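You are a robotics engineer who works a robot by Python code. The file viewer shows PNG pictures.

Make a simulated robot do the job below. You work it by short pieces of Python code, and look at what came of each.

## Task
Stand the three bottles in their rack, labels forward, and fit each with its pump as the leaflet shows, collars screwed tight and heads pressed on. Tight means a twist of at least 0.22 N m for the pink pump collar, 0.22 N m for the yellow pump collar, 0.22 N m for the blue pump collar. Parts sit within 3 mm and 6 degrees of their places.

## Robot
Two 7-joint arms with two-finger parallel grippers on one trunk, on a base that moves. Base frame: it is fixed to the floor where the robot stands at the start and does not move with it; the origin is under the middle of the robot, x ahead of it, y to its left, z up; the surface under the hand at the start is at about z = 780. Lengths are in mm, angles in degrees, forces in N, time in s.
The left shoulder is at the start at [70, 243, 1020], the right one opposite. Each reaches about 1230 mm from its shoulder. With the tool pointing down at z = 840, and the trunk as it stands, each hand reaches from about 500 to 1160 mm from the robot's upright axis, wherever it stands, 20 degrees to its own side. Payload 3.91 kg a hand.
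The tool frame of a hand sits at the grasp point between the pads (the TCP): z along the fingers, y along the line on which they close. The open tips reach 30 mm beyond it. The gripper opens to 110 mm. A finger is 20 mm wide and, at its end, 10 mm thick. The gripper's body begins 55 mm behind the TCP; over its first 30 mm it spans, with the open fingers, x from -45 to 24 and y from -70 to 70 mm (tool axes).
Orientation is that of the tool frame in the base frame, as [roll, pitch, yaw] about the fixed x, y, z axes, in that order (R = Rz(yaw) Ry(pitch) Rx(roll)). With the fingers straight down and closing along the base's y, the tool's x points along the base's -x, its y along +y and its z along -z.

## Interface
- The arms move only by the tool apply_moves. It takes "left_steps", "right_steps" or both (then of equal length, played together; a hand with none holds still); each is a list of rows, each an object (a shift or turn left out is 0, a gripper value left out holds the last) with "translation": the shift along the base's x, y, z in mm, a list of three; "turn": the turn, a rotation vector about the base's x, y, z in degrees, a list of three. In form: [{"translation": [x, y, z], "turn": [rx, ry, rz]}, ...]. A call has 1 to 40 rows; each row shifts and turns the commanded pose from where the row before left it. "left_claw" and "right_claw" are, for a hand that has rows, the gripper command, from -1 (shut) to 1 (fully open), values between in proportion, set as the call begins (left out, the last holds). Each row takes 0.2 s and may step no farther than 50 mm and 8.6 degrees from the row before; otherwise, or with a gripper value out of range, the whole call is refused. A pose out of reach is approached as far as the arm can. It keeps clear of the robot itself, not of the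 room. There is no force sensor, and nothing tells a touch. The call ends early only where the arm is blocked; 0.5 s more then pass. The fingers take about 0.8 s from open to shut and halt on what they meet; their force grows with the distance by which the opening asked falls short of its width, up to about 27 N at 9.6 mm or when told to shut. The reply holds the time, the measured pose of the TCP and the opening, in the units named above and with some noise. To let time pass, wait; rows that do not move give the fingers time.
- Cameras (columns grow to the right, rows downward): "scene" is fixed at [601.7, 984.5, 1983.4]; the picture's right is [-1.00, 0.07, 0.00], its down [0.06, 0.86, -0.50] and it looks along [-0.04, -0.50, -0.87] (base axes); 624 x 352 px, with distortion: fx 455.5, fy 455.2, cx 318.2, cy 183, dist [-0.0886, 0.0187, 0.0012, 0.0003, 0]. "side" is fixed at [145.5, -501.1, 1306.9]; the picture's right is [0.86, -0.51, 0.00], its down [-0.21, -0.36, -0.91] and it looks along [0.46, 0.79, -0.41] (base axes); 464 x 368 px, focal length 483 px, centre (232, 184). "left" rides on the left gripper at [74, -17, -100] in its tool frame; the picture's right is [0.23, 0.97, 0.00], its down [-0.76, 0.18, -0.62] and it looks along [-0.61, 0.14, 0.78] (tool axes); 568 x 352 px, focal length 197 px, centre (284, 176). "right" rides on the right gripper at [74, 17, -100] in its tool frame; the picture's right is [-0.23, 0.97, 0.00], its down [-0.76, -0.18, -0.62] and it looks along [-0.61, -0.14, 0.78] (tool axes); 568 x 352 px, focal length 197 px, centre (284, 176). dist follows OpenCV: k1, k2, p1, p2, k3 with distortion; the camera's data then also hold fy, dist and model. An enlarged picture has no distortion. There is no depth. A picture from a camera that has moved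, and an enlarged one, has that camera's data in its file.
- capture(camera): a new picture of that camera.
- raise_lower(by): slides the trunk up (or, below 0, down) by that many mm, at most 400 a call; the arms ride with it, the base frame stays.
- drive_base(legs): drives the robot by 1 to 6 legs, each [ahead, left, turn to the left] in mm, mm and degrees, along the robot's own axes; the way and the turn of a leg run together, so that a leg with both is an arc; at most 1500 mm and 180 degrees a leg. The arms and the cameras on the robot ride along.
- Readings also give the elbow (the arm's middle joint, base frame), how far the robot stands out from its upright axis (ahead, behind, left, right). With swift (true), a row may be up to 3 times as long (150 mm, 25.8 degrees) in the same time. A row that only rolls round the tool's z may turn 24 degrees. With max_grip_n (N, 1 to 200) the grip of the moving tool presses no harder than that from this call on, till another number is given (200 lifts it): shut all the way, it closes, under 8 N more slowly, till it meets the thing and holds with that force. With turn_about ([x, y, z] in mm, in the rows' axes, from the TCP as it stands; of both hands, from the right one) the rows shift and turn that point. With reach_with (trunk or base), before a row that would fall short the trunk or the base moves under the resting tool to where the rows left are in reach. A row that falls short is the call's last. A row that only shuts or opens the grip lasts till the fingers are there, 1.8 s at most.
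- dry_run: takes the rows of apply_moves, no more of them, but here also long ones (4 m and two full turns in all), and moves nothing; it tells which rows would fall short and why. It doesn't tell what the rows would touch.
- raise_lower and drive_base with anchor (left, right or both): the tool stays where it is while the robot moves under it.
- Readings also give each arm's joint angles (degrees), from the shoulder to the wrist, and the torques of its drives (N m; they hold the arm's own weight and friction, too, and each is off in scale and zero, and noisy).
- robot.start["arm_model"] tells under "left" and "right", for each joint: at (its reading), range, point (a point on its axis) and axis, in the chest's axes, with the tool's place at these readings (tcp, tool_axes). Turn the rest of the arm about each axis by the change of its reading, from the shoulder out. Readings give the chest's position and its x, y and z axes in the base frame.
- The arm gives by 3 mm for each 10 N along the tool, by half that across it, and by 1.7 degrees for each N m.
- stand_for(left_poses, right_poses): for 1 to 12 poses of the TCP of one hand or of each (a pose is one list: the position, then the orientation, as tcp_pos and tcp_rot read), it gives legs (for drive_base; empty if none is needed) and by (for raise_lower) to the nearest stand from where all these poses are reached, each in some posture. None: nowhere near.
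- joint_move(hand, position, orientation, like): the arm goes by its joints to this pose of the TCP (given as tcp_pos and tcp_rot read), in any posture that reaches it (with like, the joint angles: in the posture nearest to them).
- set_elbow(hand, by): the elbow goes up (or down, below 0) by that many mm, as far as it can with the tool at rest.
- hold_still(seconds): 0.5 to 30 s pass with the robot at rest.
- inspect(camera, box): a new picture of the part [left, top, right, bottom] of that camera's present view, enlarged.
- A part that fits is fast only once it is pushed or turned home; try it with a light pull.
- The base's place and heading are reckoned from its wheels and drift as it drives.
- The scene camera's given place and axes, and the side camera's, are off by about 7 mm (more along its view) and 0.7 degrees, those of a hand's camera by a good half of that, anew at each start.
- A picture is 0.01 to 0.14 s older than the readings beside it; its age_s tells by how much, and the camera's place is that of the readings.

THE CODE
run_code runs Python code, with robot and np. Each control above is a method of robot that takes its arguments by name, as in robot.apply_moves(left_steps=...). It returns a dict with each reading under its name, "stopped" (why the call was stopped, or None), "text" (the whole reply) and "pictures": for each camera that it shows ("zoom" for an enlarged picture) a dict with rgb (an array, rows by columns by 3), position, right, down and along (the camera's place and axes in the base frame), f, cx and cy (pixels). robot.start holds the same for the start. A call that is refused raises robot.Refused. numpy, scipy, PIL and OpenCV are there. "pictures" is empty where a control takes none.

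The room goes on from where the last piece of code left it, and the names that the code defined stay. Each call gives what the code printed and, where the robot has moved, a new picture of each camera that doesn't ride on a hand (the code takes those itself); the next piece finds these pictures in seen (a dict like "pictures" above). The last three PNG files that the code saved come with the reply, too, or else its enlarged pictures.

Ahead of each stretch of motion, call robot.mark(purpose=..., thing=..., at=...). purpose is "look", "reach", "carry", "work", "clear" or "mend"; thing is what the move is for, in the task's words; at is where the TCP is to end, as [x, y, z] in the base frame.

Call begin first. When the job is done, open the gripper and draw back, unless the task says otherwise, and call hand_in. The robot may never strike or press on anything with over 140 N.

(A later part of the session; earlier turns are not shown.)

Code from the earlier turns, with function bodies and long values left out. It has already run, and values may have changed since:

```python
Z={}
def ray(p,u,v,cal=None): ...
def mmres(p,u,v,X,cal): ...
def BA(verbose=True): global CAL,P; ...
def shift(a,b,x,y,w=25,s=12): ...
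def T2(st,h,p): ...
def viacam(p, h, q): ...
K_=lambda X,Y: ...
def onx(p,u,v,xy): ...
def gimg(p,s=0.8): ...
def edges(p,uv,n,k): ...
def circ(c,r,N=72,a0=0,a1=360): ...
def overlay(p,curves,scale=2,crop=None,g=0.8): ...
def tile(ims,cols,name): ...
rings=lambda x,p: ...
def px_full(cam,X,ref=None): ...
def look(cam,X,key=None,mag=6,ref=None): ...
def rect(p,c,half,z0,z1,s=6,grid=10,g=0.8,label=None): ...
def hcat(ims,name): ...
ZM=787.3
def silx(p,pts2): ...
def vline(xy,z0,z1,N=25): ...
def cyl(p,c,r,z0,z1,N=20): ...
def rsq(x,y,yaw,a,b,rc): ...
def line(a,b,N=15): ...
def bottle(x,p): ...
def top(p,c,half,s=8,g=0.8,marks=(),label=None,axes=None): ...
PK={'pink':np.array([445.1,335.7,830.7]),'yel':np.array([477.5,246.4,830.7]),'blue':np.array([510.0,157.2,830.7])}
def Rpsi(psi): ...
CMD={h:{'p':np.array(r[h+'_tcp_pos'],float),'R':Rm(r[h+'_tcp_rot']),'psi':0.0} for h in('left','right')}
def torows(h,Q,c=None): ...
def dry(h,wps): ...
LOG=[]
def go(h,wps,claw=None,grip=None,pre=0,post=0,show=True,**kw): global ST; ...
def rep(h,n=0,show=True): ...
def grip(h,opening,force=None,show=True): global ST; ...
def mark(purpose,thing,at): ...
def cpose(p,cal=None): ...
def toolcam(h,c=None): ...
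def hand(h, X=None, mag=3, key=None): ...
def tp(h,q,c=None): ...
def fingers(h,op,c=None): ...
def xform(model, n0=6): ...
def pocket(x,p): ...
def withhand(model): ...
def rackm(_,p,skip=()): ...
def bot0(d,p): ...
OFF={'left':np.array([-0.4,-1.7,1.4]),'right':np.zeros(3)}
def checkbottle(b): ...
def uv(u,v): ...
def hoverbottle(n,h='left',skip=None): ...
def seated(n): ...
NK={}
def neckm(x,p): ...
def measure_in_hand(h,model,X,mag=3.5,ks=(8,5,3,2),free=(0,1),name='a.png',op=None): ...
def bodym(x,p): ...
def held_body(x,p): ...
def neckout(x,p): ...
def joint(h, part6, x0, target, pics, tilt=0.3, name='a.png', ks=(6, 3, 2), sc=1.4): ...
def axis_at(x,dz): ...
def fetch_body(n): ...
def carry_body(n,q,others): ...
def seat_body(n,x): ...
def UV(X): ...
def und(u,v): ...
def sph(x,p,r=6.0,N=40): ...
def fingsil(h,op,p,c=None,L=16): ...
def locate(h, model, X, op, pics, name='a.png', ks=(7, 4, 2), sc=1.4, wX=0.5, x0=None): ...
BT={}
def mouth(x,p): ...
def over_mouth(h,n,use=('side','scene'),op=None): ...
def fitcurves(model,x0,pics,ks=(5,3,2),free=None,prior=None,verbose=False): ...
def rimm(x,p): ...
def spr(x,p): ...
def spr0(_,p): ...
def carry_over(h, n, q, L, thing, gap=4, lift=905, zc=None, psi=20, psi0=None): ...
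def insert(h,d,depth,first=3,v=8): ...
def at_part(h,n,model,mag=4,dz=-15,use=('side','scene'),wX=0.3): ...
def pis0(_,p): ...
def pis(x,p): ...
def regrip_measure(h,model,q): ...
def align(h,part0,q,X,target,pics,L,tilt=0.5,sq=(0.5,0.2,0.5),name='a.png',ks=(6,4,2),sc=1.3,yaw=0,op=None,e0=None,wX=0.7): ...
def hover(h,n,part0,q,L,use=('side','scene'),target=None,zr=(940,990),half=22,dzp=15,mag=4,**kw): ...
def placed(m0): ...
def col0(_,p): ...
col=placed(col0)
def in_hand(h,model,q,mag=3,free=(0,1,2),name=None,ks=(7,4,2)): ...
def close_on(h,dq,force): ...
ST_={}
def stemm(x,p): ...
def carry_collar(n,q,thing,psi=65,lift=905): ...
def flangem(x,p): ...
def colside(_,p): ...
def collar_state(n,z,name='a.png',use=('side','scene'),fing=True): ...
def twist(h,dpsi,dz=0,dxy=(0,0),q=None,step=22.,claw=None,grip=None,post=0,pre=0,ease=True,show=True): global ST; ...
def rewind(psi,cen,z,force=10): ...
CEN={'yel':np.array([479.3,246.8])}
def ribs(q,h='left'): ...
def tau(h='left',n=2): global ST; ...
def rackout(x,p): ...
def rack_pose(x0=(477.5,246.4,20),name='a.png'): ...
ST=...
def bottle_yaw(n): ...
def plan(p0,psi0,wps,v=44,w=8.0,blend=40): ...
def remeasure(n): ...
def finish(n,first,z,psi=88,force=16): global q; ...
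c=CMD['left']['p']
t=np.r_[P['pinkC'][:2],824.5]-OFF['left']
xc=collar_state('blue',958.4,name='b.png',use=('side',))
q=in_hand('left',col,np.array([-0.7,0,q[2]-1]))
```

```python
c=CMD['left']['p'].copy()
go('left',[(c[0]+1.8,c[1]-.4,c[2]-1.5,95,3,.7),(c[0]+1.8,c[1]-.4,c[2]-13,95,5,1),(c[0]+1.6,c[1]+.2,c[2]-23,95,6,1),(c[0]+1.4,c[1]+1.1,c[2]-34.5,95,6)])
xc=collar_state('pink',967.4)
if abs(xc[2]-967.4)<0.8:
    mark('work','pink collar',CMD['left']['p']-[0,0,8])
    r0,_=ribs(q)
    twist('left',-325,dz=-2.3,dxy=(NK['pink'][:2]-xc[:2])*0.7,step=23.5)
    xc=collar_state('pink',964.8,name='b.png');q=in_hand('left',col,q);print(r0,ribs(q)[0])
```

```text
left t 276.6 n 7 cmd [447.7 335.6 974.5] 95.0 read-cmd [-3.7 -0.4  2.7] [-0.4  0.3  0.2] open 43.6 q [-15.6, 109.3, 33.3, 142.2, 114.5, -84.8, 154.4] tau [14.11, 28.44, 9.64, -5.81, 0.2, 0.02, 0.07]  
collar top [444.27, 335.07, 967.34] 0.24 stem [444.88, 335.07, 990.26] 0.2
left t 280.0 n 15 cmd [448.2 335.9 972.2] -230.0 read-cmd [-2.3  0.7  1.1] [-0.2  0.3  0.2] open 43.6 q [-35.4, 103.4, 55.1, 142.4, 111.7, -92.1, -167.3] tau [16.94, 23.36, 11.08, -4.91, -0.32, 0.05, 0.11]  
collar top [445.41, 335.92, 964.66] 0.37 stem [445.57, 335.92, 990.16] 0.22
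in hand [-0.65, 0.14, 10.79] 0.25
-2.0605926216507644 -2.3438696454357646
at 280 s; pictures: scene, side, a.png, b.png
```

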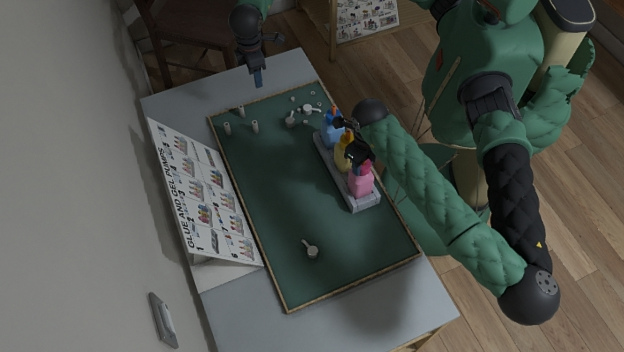

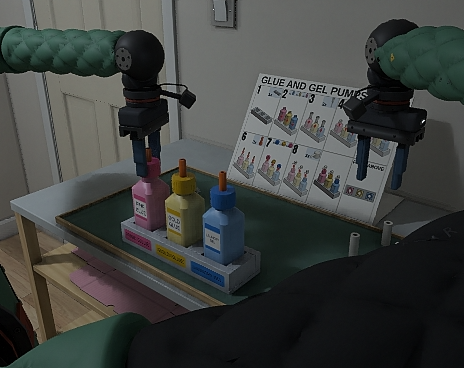

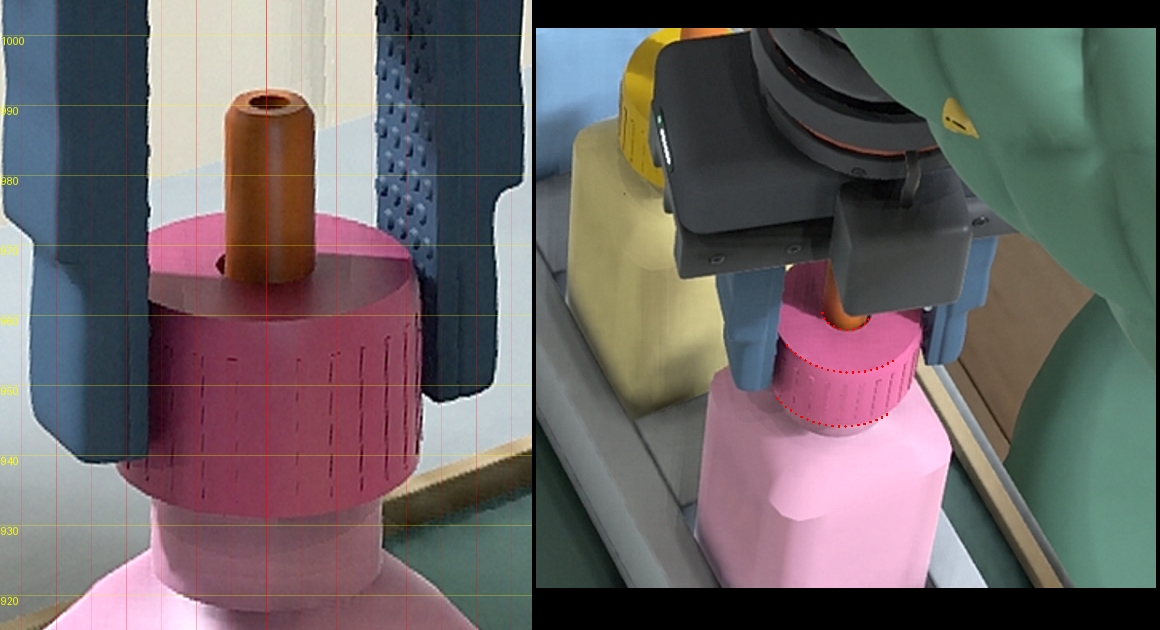

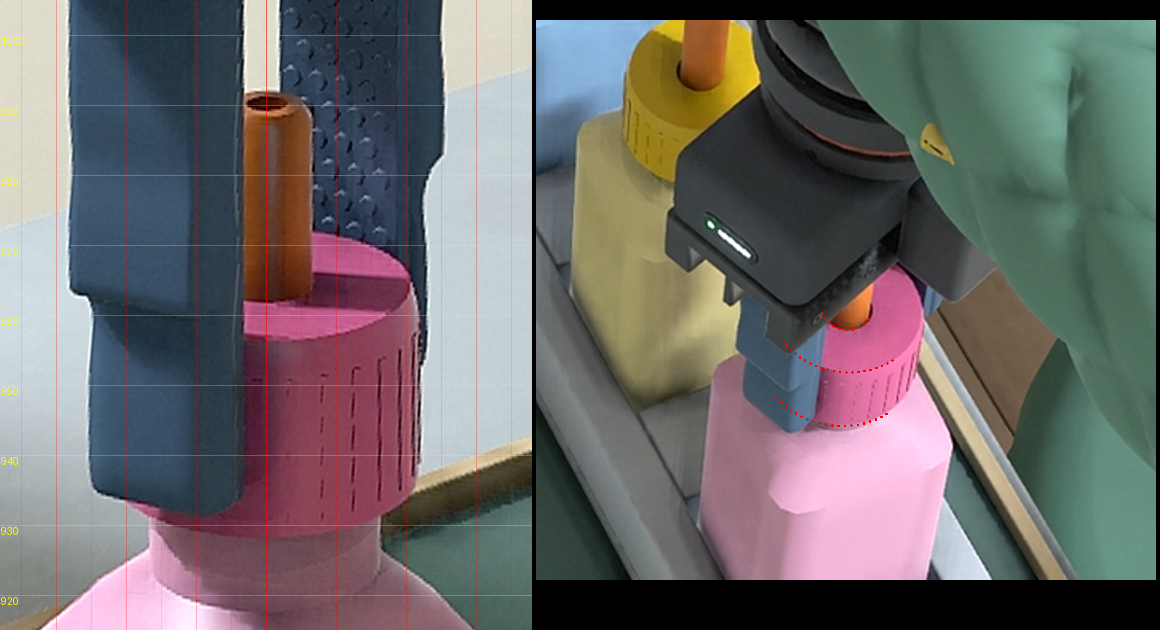

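```python
CEN['pink']=CMD['left']['p'][:2]+[-0.2,-0.2]
for k in range(2):
    rewind(102,CEN['pink'],xc[2]+8.8,force=10)
    q=in_hand('left',col,q);r0,_=ribs(q)
    twist('left',-331,dz=-3.2,step=23.5)
    xc=collar_state('pink',xc[2]-2.76,name='a.png');q=in_hand('left',col,q);print('ribs',r0,ribs(q)[0])
    if ST['stopped'] or abs(ST['left_joint torques'][6])>0.25: break
```

```text
left t 286.2 n 1 cmd [448.  335.7 973.5] 102.0 read-cmd [-2.6 -0.7  0.3] [-0.2  0.5  0.1] open 43.3 q [-15.7, 109.6, 32.8, 142.2, 114.3, -84.2, 161.3] tau [16.08, 28.53, 11.91, -7.39, -0.06, 0.09, 0.03]  
in hand [-1.72, 0.09, 10.98] 0.24
left t 289.9 n 16 cmd [448.  335.7 970.3] -229.0 read-cmd [-1.3  1.1  1.6] [-0.2  0.3 -0.1] open 43.3 q [-36.0, 103.4, 55.2, 142.5, 111.2, -91.8, -166.3] tau [17.46, 23.95, 11.85, -5.27, -0.17, -0.08, 0.06]  
collar top [445.21, 335.81, 962.14] 0.25 stem [445.27, 335.81, 990.79] 0.3
in hand [-1.63, 0.16, 10.74] 0.26
ribs -3.6990398898674903 -3.90428525825225
left t 296.0 n 1 cmd [448.  335.7 970.9] 102.0 read-cmd [-1.6  1.   0.6] [-0.1  0.6  0.1] open 43.3 q [-16.2, 109.4, 32.8, 142.4, 113.7, -84.2, 161.6] tau [15.91, 28.38, 12.21, -6.82, 0.08, 0.22, 0.07]  
in hand [-1.04, 0.1, 10.31] 0.24
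left t 299.7 n 16 cmd [448.  335.7 967.7] -229.0 read-cmd [-2.7  0.5  1.1] [-0.2  0.3 -0.3] open 43.3 q [-35.4, 103.5, 54.5, 142.5, 111.2, -91.7, -166.7] tau [16.0, 24.5, 10.85, -5.66, -0.15, 0.13, -0.01]  
collar top [445.55, 335.62, 959.3] 0.4 stem [445.45, 335.62, 990.67] 0.16
in hand [-0.94, 0.1, 10.08] 0.25
ribs 5.240288133765534 5.103978197213819
at 300 s; pictures: scene, side, a.png
```

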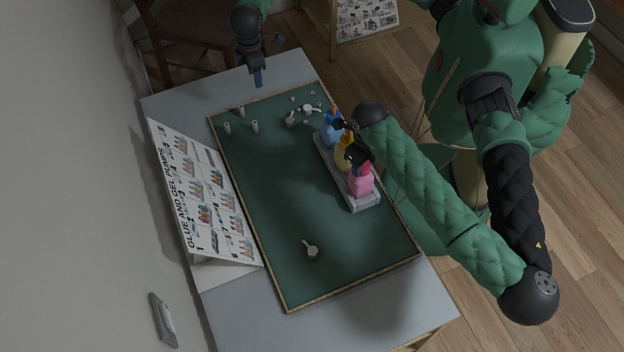

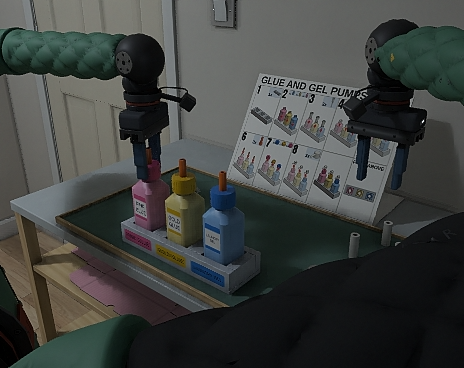

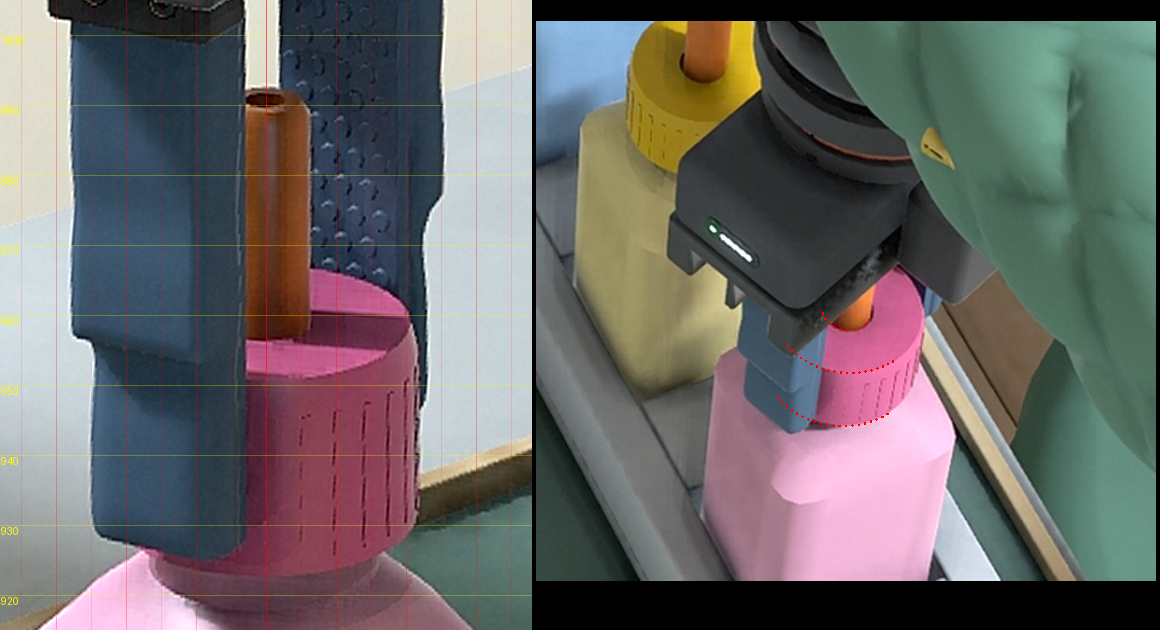

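```python
xc=finish('pink',-112,xc[2]+8.8,psi=102,force=17)
out=[]
for n in('headA','headB','headC'):
    X=np.r_[P[n][:2],805.];p=look('scene',X);Z['t'+n]=p;out.append(top(p,X,62,5,marks=(0,),label=n,axes=(np.array([1.,0,0]),np.array([0,1.,0]))))
tile(out,3,'b.png')
```

```text
left t 305.2 n 1 cmd [448.  335.7 968.1] 102.0 read-cmd [-2.6  0.9 -1.4] [-0.3  0.4  0.3] open 42.6 q [-16.7, 108.7, 33.2, 142.5, 113.2, -84.5, 161.8] tau [17.03, 29.18, 12.56, -7.75, -0.12, 0.28, -0.01]  
in hand [-0.14, 0.14, 9.26] 0.22
psi -10.0 tau7 -0.34 ribs -0.2 rot err [ 0.4 -0.1  0.7] None
[-0.34, -0.17]
collar top [444.62, 335.09, 958.68] 0.4 stem [444.69, 335.09, 989.92] 0.22
at 308 s; pictures: scene, side, a.png, b.png
```

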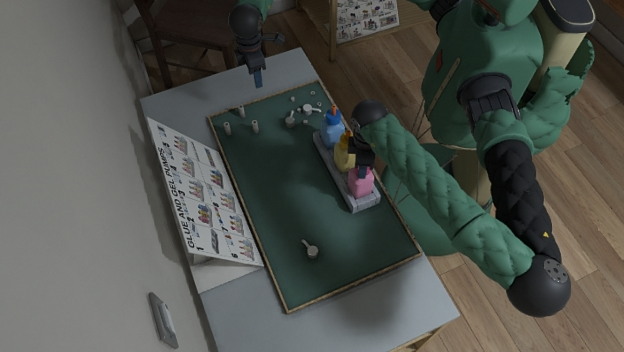

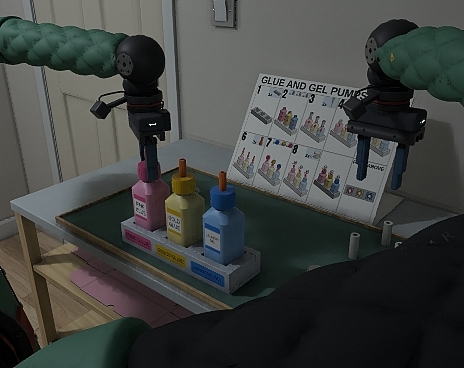

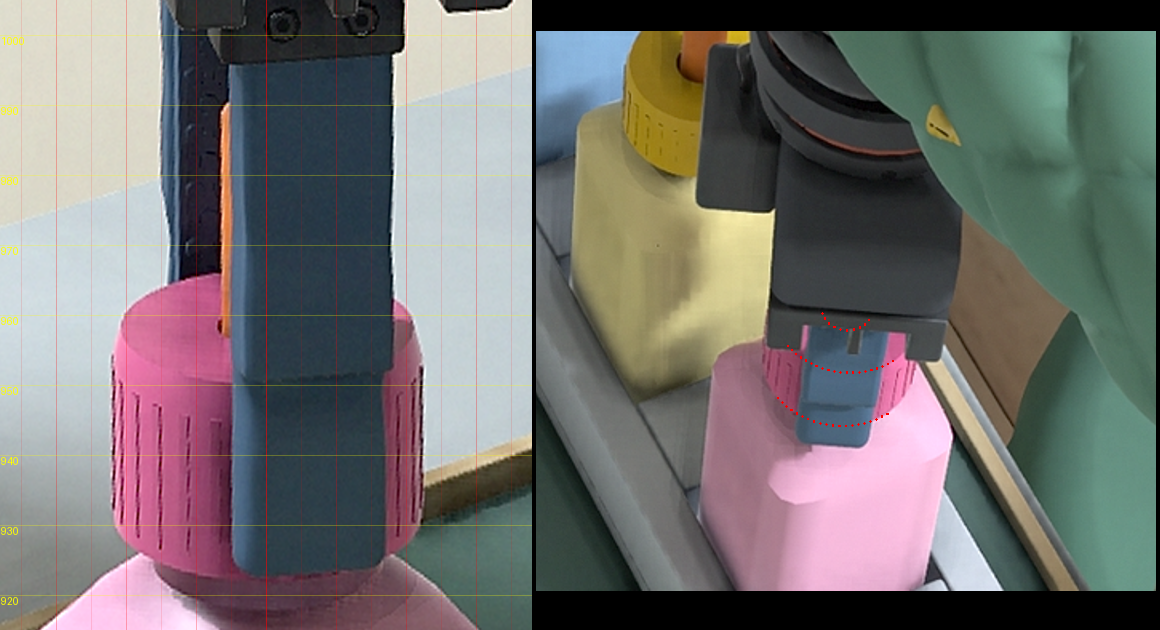

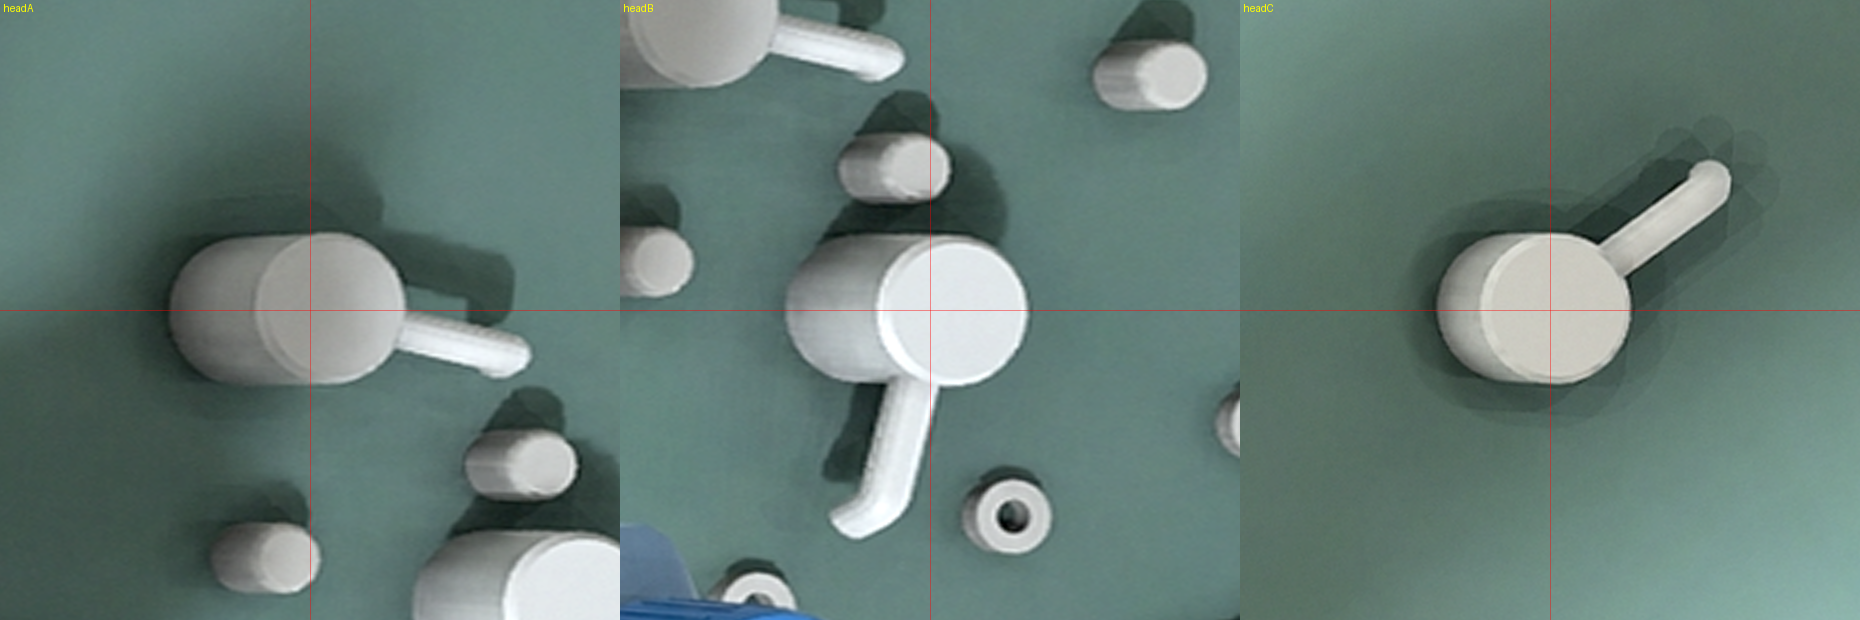

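```python
r0,_=ribs(q)
twist('left',-14,step=14,ease=False);print('ribs',r0,ribs(q)[0],tau(n=1))
def head0(_,p):
    o=cpose(p)[0];a=np.degrees(np.arctan2(o[1],o[0]));out=[circ([0,0,-1.3],15,20,a+120,a+240)]+cyl(p,[0,0],15,-20,-4,8)
    A=np.array([17,0,SPZ]);B=np.array([34,0,SPZ-SPS*17]);n=np.cross(B-A,A-o);n/=np.linalg.norm(n)
    return out+[line(A+s*n*SPR,B+s*n*SPR,12) for s in(-1,1)]
SPZ=-7.;SPS=0.0;SPR=4.2
head6=xform(head0)
hcat([rect(Z['d5'],P['headB'],55,780,830,9,label='B side (start)')],'a.png')
print(dry('right',[(640,54,900,76.7),(640,54,825,76.7),(640,54,1000,76.7),(477,246,1060,20),(477,246,1000,20),(477,246,1060,20),(581,5,900,-13),(581,5,825,-13),(510,157,1060,20),(510,157,1000,20)]))
print(dry('left',[(448,336,1050,-24),(594,512,950,128),(594,512,825,128),(594,512,1000,128),(445,336,1060,20),(445,336,990,20)]))
```

```text
left t 308.2 n 1 cmd [448.  335.7 967.2] -24.0 read-cmd [-2.8 -0.1 -1. ] [ 0.4 -0.1  0.7] open 43.4 q [-24.6, 106.1, 42.7, 142.8, 111.7, -88.2, 38.4] tau [18.14, 28.02, 13.22, -6.27, -0.1, 0.15, -0.31]  
ribs 2.071869541265326 -2.975935888319923 [-0.31, -0.35]
right hand would fall short: row 4, 5, 6 (row 4: the arm would meet the other arm; short by 5.0 mm and 1.0 degrees; another posture of the arm reaches the last pose; with reach_with the robot looks for a place from which the rows are in reach)
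every row is in reach
at 309 s; pictures: scene, side, a.png
```

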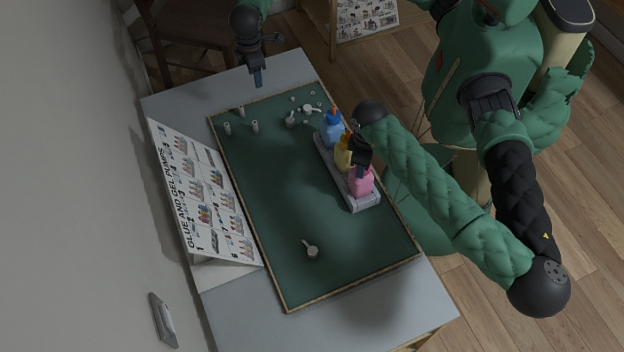

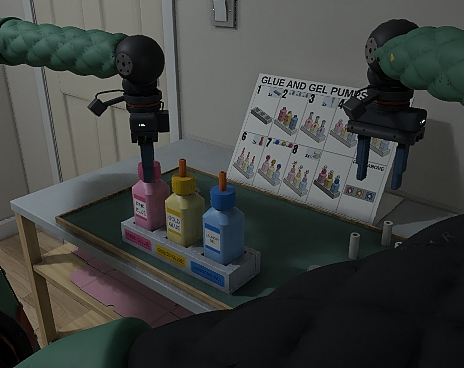

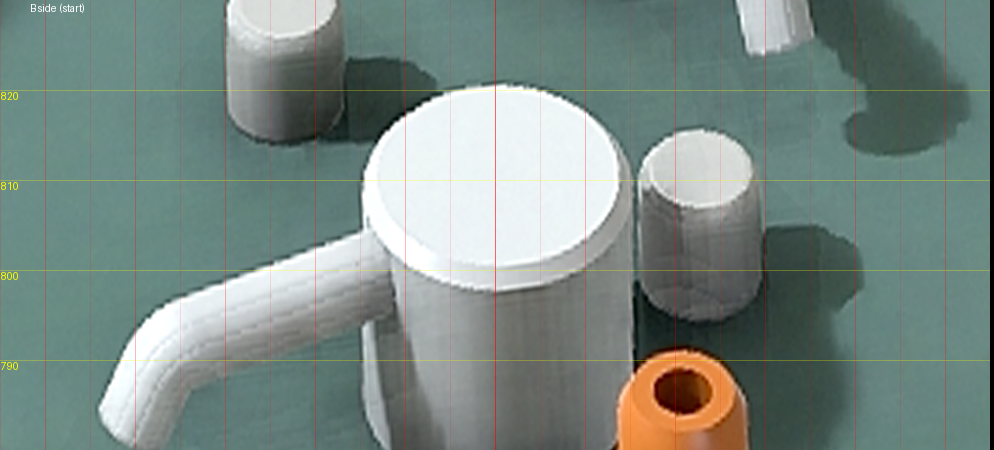

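```python
def head0(d,p):
    spz,sps,spr=d if d is not None and len(d) else HD
    o=cpose(p)[0];a=np.degrees(np.arctan2(o[1],o[0]));out=[circ([0,0,-1.0],14.6,20,a+125,a+235)]+cyl(p,[0,0],15,-20,-4,8)
    A=np.array([19,0,spz]);B=np.array([34,0,spz-sps*15]);n=np.cross(B-A,A-o);n/=np.linalg.norm(n)
    return out+[line(A+s*n*spr,B+s*n*spr,12) for s in(-1,1)]
head6=xform(head0);HD=[-6.5,0.05,4.2];HP={};out=[]
x,e,m=fitcurves(head6,np.r_[P['headB'][:2],811.2,0,0,168,HD],[Z['d5'],Z['theadB'],Z['s2']],ks=(7,4,2),free=[0,1,2,5,6,7,8]);print(x.round(2).tolist(),e);HD=list(x[6:]);ZH=x[2]
for n,yaw,pk in(('headA',256.7,['d5','theadA']),('headB',168,['d5','theadB']),('headC',-52,['d2','theadC','l3'])):
    x,e,m=fitcurves(head6,np.r_[P[n][:2],ZH,0,0,yaw],[Z[k] for k in pk],ks=(6,3,2),free=[0,1,5]);print(n,x.round(2).tolist(),round(e,2));HP[n]=x;P[n]=x[:3]
    out+=[overlay(Z[k],head6(x,Z[k]),1.2,(x[:3],160)) for k in pk[:2]]
tile(out,6,'b.png')
c=CMD['left']['p'];mark('clear','pink collar',[c[0],c[1],1040]);grip('left',58)
OFF['left']=np.array([-2.2,-0.3,1.0])
ps=HP['headC'][5]+180;t=np.r_[P['headC'][:2],821.5]-OFF['left'];mark('reach','pump head',t)
go('left',[(c[0],c[1],1044,CMD['left']['psi'],30,12),(c[0]+70,c[1]+85,1035,45,46,45),(t[0],t[1],900,ps,46,35),(*t,ps,22)])
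def head_in_hand(h,q,yaw,name='a.png',free=(0,1,2,5),ks=(8,5,3,2)):
    ph=hand(h,tp(h,[12,0,q[2]+8]),3);ps=CMD[h]['psi'];x0=np.r_[tp(h,q),0,0,ps+180+yaw]
    x,e,m=fitcurves(head6,x0,[ph],ks=ks,free=list(free),prior=lambda x:(x[2:3]-x0[2])/1.0);q=(x[:3]-CMD[h]['p'])@CMD[h]['R'];yaw=x[5]-ps-180
    print('head in hand',q.round(2).tolist(),'spout',round(yaw,2),round(e,2))
    if name: tile([overlay(ph,head6(x,ph),1.3)],1,name)
    return q,yaw
q,yw=head_in_hand('left',np.array([0,0,821.5-ZH]),0)
```

```text
[580.84, 4.09, 811.07, 0.0, 0.0, 165.57, -6.01, -0.0, 3.96] 0.23817141559041682
headA [640.41, 53.54, 811.07, 0.0, 0.0, 257.06] 0.25
headB [580.83, 4.11, 811.07, 0.0, 0.0, 165.57] 0.23
headC [593.83, 512.38, 811.07, 0.0, 0.0, -53.76] 0.48
left t 309.2 n 1 cmd [448.  335.7 967.2] -24.0 read-cmd [-3.3 -1.3  0.4] [ 0.4 -0.   0.1] open 58.0 q [-24.6, 106.2, 42.7, 142.7, 111.8, -88.2, 37.7] tau [16.65, 27.17, 12.96, -6.52, 0.04, -0.07, 0.07]  
left t 314.9 n 26 cmd [596.  512.7 820.5] 126.2 read-cmd [-2.5  0.3  1.7] [-0.1  0.2  0.2] open 58.0 q [-30.3, 102.4, 24.2, 120.7, 95.9, -78.4, 162.2] tau [21.22, 31.11, 16.53, -2.68, -0.1, 0.06, -0.04]  
head in hand [0.2, -1.24, 10.57] spout -0.17 0.24
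at 315 s; pictures: scene, side, b.png, a.png
```

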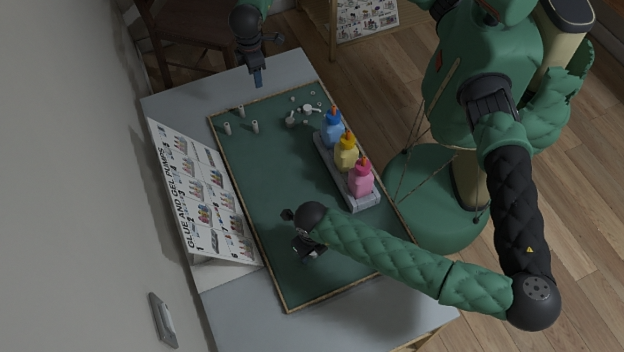

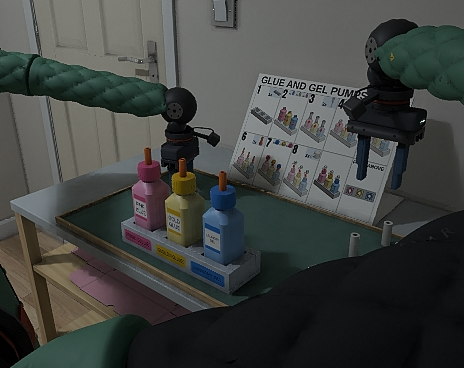

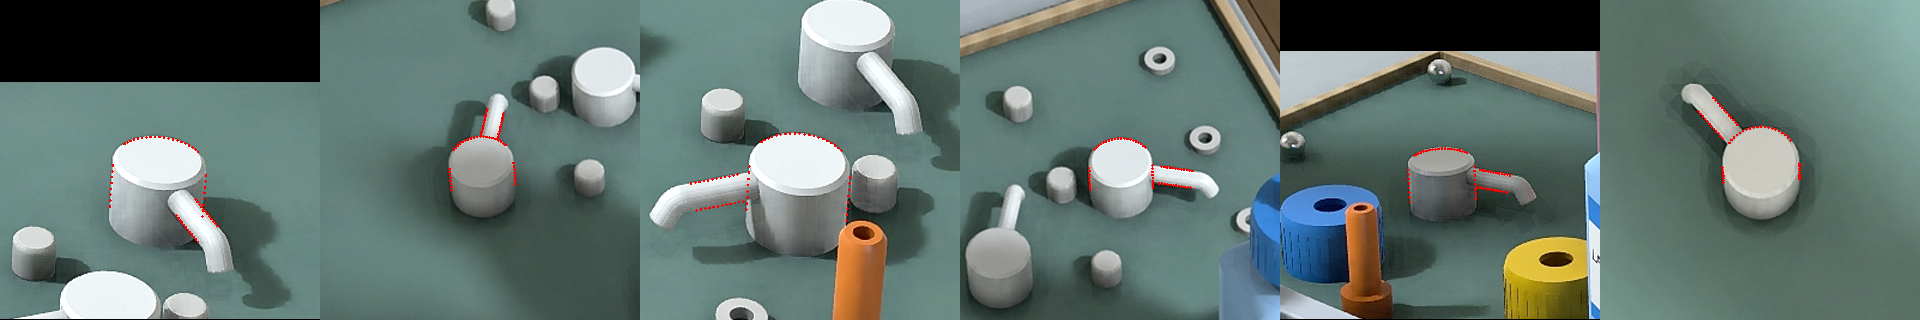

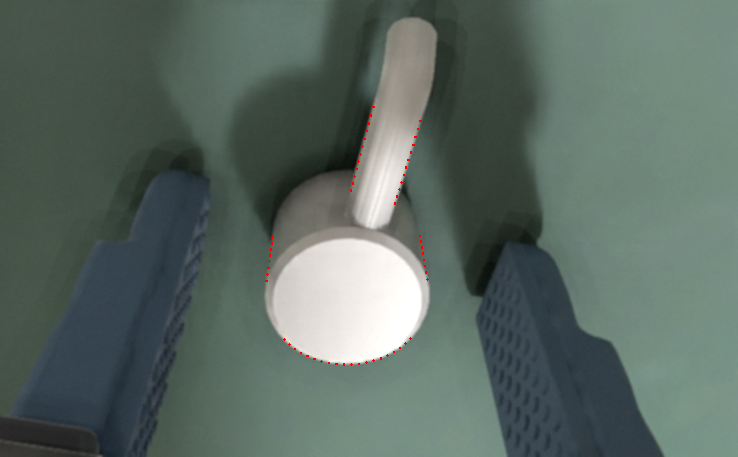

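```python
close_on('left',[q[0]+0.5,q[1]-0.1,0],26)
q,yw=head_in_hand('left',np.array([-0.4,0,q[2]]),yw,name=None)
def stem_now(n,use=('side','scene')):
    X=np.r_[NK[n][:2],991];ps=[look(k,X-[0,0,15]) for k in use]
    x,e,m=fitcurves(stemm,X,ps,ks=(5,3,1.5));ST_[n]=x;print(n,'stem',x.round(2).tolist(),round(e,2));return x
for n in PK: stem_now(n)
LH=ZH-ZM
def carry_head(h,n,q,yw,lift=905):
    c=CMD[h]['p'];psi=20-yw;t=ST_[n]+[0,0,5+LH]-Rpsi(psi)@np.array([q[0],0,q[2]])-OFF[h];mark('carry','pump head',t-[0,0,18])
    d=(c-t)[:2];D=np.linalg.norm(d);d/=D;p0=CMD[h]['psi']
    go(h,[(c[0],c[1],lift,p0+(psi-p0)*.15,32,40),(*(t[:2]+d*min(85,D*.6)),1056,psi+(p0-psi)*.1,46,40),(t[0],t[1],1052,psi,30,12),(*t,psi,14)])
def headh(_,p):
    o=cpose(p)[0];a=np.degrees(np.arctan2(o[1],o[0]))
    if p['cam'] in('left','right'): return head0(None,p)[:1]+head0(None,p)[3:]+[circ([0,0,0],13.7,16,a-50,a+50)]
    return head0(None,p)[3:]+cyl(p,[0,0],15,-22,-4,8)+[circ([0,0,-LH],15,16,a-60,a+60)]
def stemt(x,p):
    o=cpose(p)[0];a=np.degrees(np.arctan2(o[1]-x[1],o[0]-x[0]));c=[x[0],x[1],958.4]
    if p['cam']=='side': return cyl(p,x,6.5,966,986,12)+[circ(c,21.1,16,a-50,a+50)]
    return cyl(p,x,6.5,962,972,6)+[circ(c,21.1,20,a-70,a+70)]
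def hover_head(h,n,q,yw,use=('side','scene')):
    X=ST_[n];pics=[look(k,X+[0,0,5]) for k in use]+[hand(h,X-OFF[h],3.2)]
    x,bot,X=align(h,headh,np.array([q[0],0,q[2]]),X,stemt,pics,LH,yaw=CMD[h]['psi']+180+yw,wX=0.15);d=X-bot;print('shift',d.round(2).tolist());o=[]
    for p in pics:
        if 'cmd' in p:
            p=dict(p);oo,Rc=cpose(p);p['pose']=(oo+x[:3],Rc)
        e=X[:2]-cpose(p)[0][:2];e/=np.linalg.norm(e);e=np.array([e[1],-e[0]]);o.append(rect(p,X,28,955,1030,9,label='%s right=%s fit %.1f'%(p['cam'],e.round(2).tolist(),-d[:2]@e)))
    hcat(o,'b.png');return d,x
OFF['left']=np.array([-1.6,0.0,1.0])
carry_head('left','pink',q,yw,lift=930)
d,x=hover_head('left','pink',q,yw)
```

```text
left t 316.1 n 6 cmd [597.5 512.9 820.5] 126.2 read-cmd [-2.7 -0.4  0.8] [-0.4  0.4  0.1] open 29.3 q [-30.6, 102.8, 24.2, 120.3, 96.3, -78.1, 161.9] tau [22.92, 31.41, 16.5, -2.02, -0.14, 0.01, 0.04]  
head in hand [-0.5, 0.15, 10.05] spout -0.04 0.31
pink stem [444.68, 334.86, 990.84] 0.25
yel stem [476.74, 246.41, 990.76] 0.25
blue stem [509.57, 157.16, 990.82] 0.24
left t 320.2 n 18 cmd [ 445.8  334.7 1028.7] 20.0 read-cmd [-3.2 -0.9 -0.9] [0.2 0.6 0.2] open 29.3 q [-18.0, 108.6, 43.0, 140.0, 119.5, -91.0, 80.2] tau [17.29, 28.91, 13.2, -8.5, 0.09, 0.02, 0.08]  
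hand err [-4.09, -0.57, -1.69] [-0.06, 0.07, 0.08] in tool [-0.07, 0.02, 9.25] tilt [-0.2, 0.56] bottom [441.56, 334.01, 993.95] target moved [0.1, 0.23] 0.4
shift [3.23, 1.07, -3.11]
at 320 s; pictures: scene, side, a.png, b.png
```

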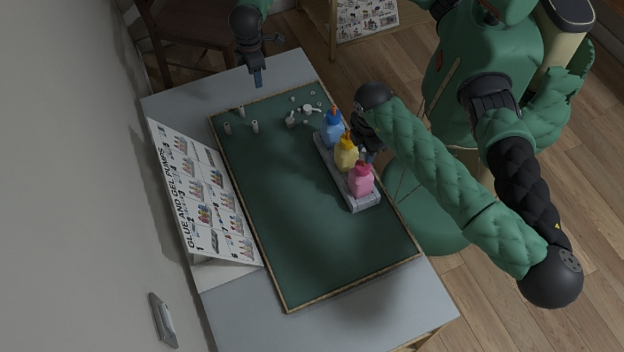

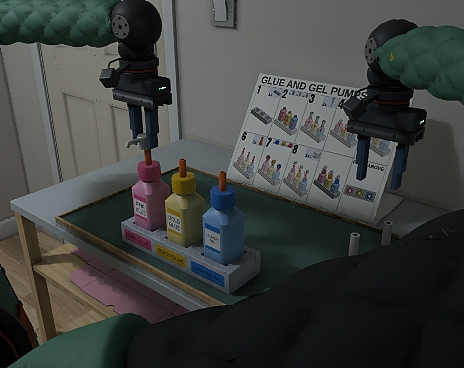

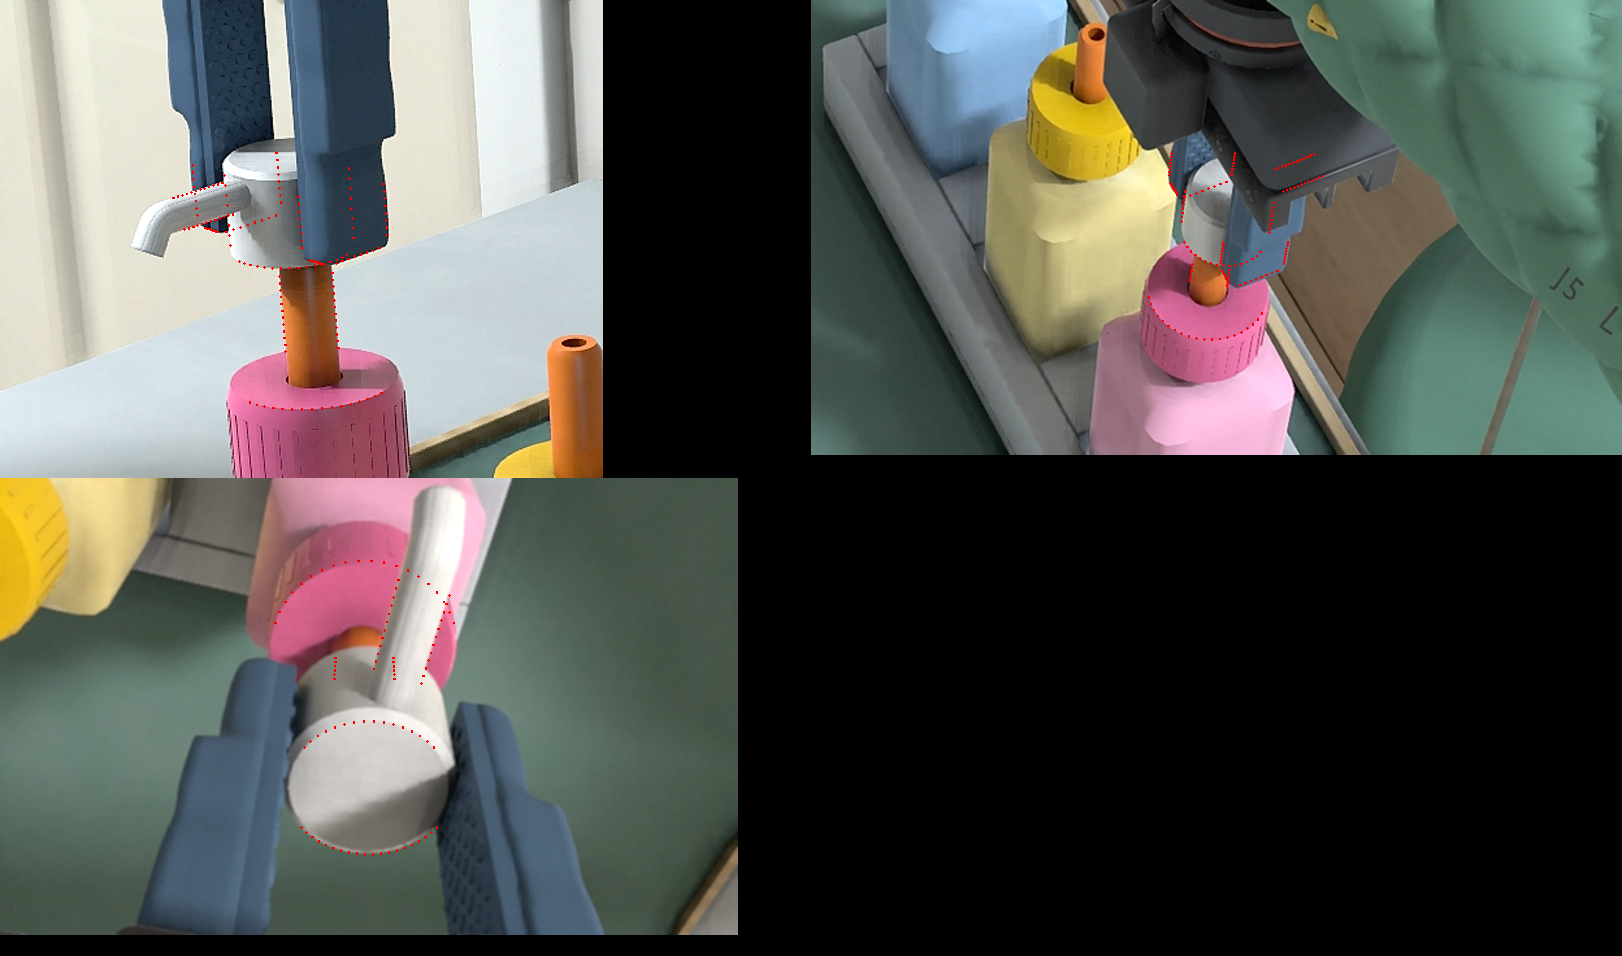

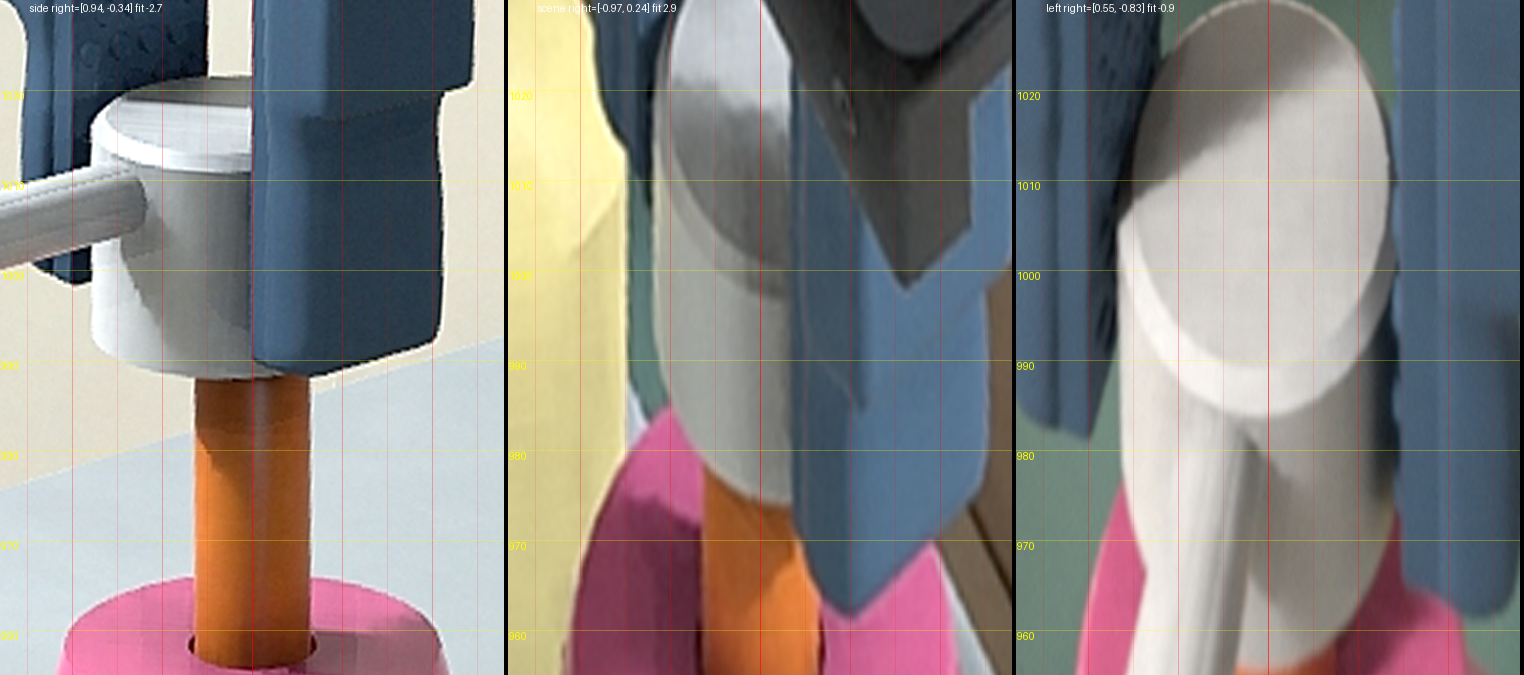

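```python
print(q,yw)
d,x=hover_head('left','pink',q,yw)
print(ST['text'] if 'text' in ST else ST)
```

```text
[-0.5  0.2 10.1] -0.0438038232927056
hand err [-4.05, -0.57, -1.69] [-0.05, 0.07, 0.07] in tool [-0.07, 0.02, 9.25] tilt [-0.18, 0.58] bottom [441.58, 334.01, 993.95] target moved [0.11, 0.22] 0.43
shift [3.21, 1.06, -3.11]
t: 320.2
left_tcp_pos: [442.6, 333.8, 1027.8]
left_tcp_rot: [-180.0, -0.5, -159.8]
left_opening: 29.3
left_joint angles: [-18.0, 108.6, 43.0, 140.0, 119.5, -91.0, 80.2]
left_joint torques: [17.29, 28.91, 13.2, -8.5, 0.09, 0.02, 0.08]
left_elbow: [155.5, 745.7, 1195.8]
right_tcp_pos: [732.5, 19.7, 1002.0]
right_tcp_rot: [-179.9, -0.2, -160.1]
right_opening: 50.2
right_joint angles: [111.2, 26.3, -97.3, 99.9, -71.1, 88.9, -127.7]
right_joint torques: [51.98, -0.97, 17.47, -4.81, -1.09, -0.42, 0.21]
right_elbow: [539.0, -449.3, 1193.8]
left joints allow a turn about the tool's z of: [250.0, -120.0]
trunk travel left (down, up): [-462.0, 478.0]
robot x, y, heading: [1.7, 2.4, -0.3]
stands out: [787.0, 270.0, 841.0, 526.0]
chest position: [7.3, 2.7, 1016.8]
chest axes: [[1.0, 0.0, -0.0078], [0.0, 1.0, -0.0028], [0.0078, 0.0028, 1.0]]
at 320 s; pictures: a.png, b.png
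```

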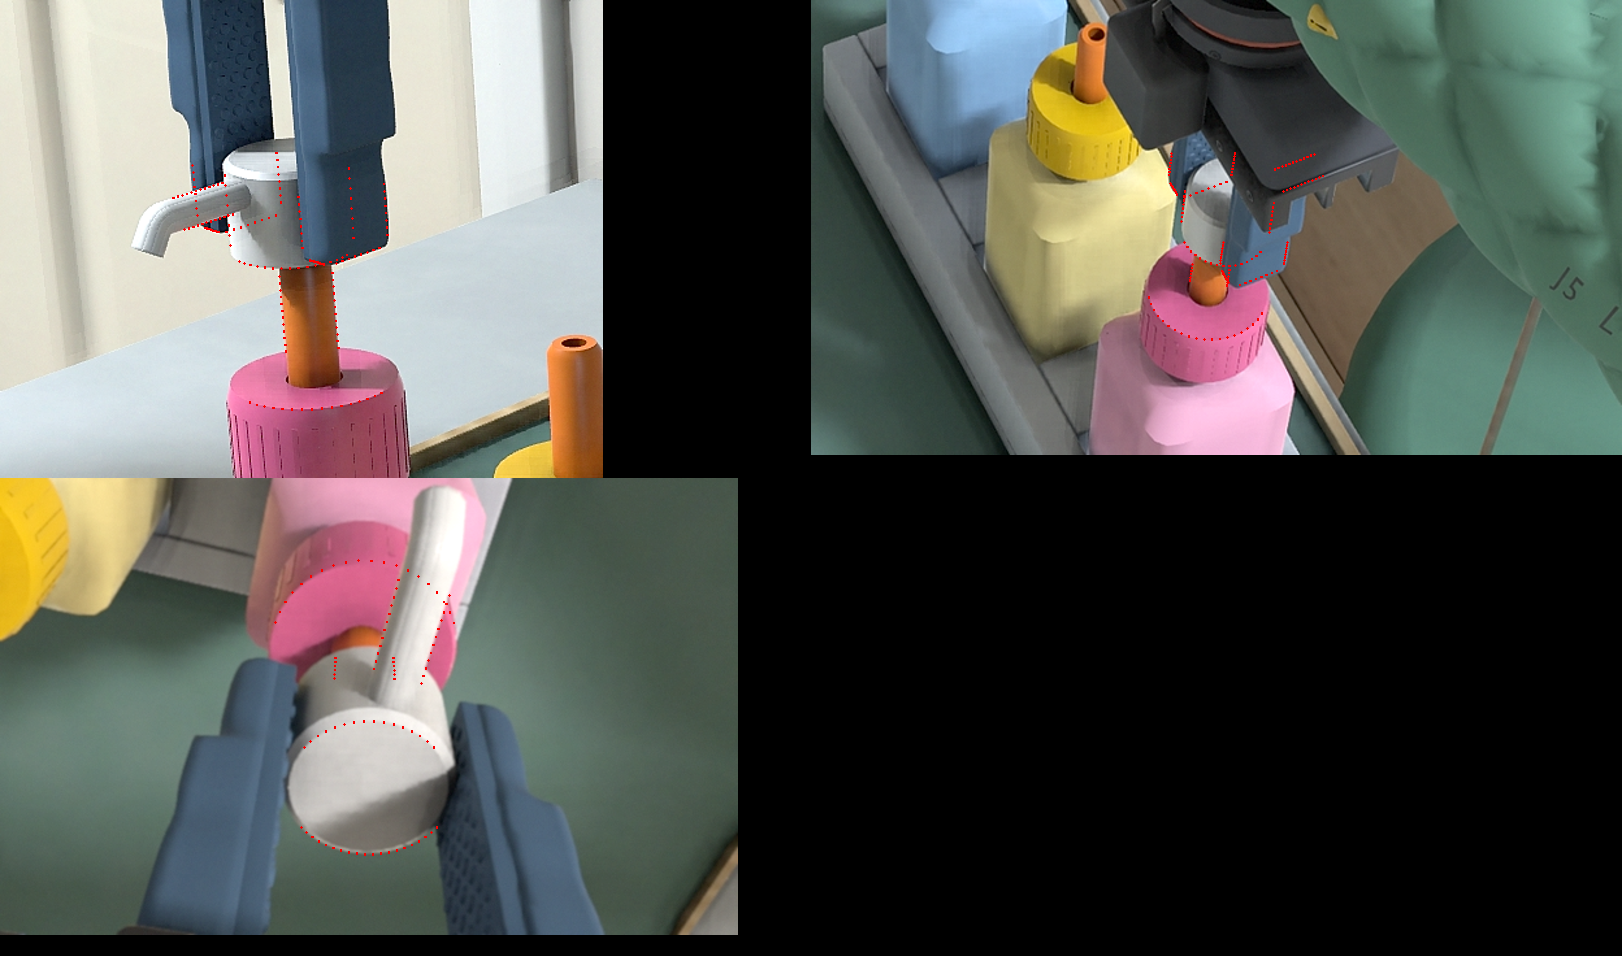

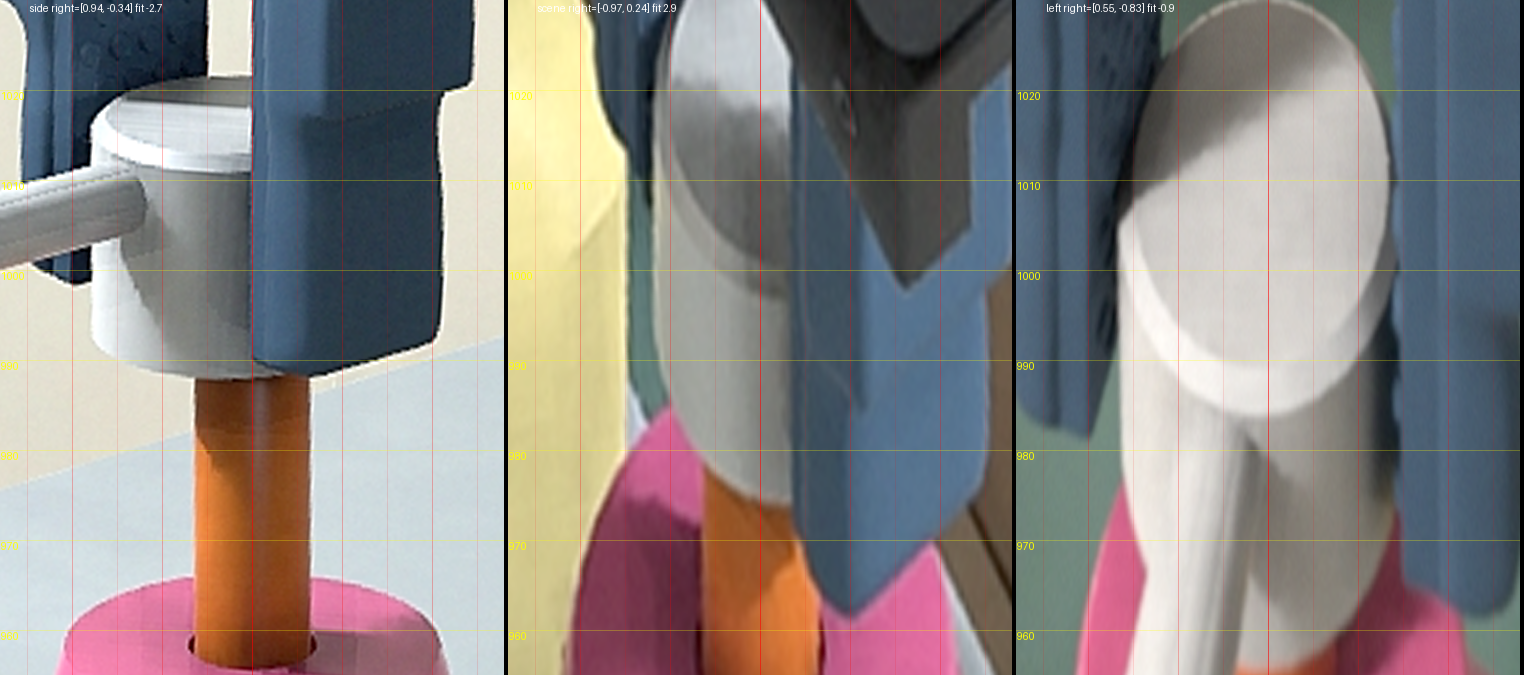

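```python
h='left'
def taus(h,n=6):
    return np.array(ST[h+'_joint torques'])
print(ST.keys())
c=CMD[h]['p']+[3.2,1.08,0];ps=CMD[h]['psi']
mark('work','pump head',[444.7,334.9,1000])
go(h,[(c[0],c[1],c[2]-.3,ps,3.3,.3),(c[0],c[1],c[2]-7,ps,3.5,1),(c[0],c[1],c[2]-15,ps,5)])
print(ST[h+'_joint torques'],ST[h+'_tcp_pos'])
X=ST_['pink']
pics=[look('side',X-[0,0,5]),look('scene',X-[0,0,5])]
hcat([rect(p,X,32,935,1030,8,label=p['cam']) for p in pics],'b.png')
q2,yw2=head_in_hand(h,q,yw)
```

```text
dict_keys(['stopped', 'text', 't', 'left_tcp_pos', 'left_tcp_rot', 'left_opening', 'left_joint angles', 'left_joint torques', 'left_elbow', 'right_tcp_pos', 'right_tcp_rot', 'right_opening', 'right_joint angles', 'right_joint torques', 'right_elbow', "left joints allow a turn about the tool's z of", 'trunk travel left (down, up)', 'robot x, y, heading', 'stands out', 'chest position', 'chest axes', 'pictures'])
left t 321.6 n 5 cmd [ 449.   335.8 1013.7] 20.0 read-cmd [-2.2  0.3 -1.7] [0.1 0.4 0.3] open 29.3 q [-19.9, 107.9, 42.8, 140.4, 117.4, -90.3, 80.3] tau [17.23, 28.46, 12.92, -8.0, -0.04, 0.02, 0.11]  
[17.23, 28.46, 12.92, -8.0, -0.04, 0.02, 0.11] [446.8, 336.1, 1012.0]
head in hand [-1.1, 0.41, 10.63] spout 0.02 0.26
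at 322 s; pictures: scene, side, b.png, a.png
```

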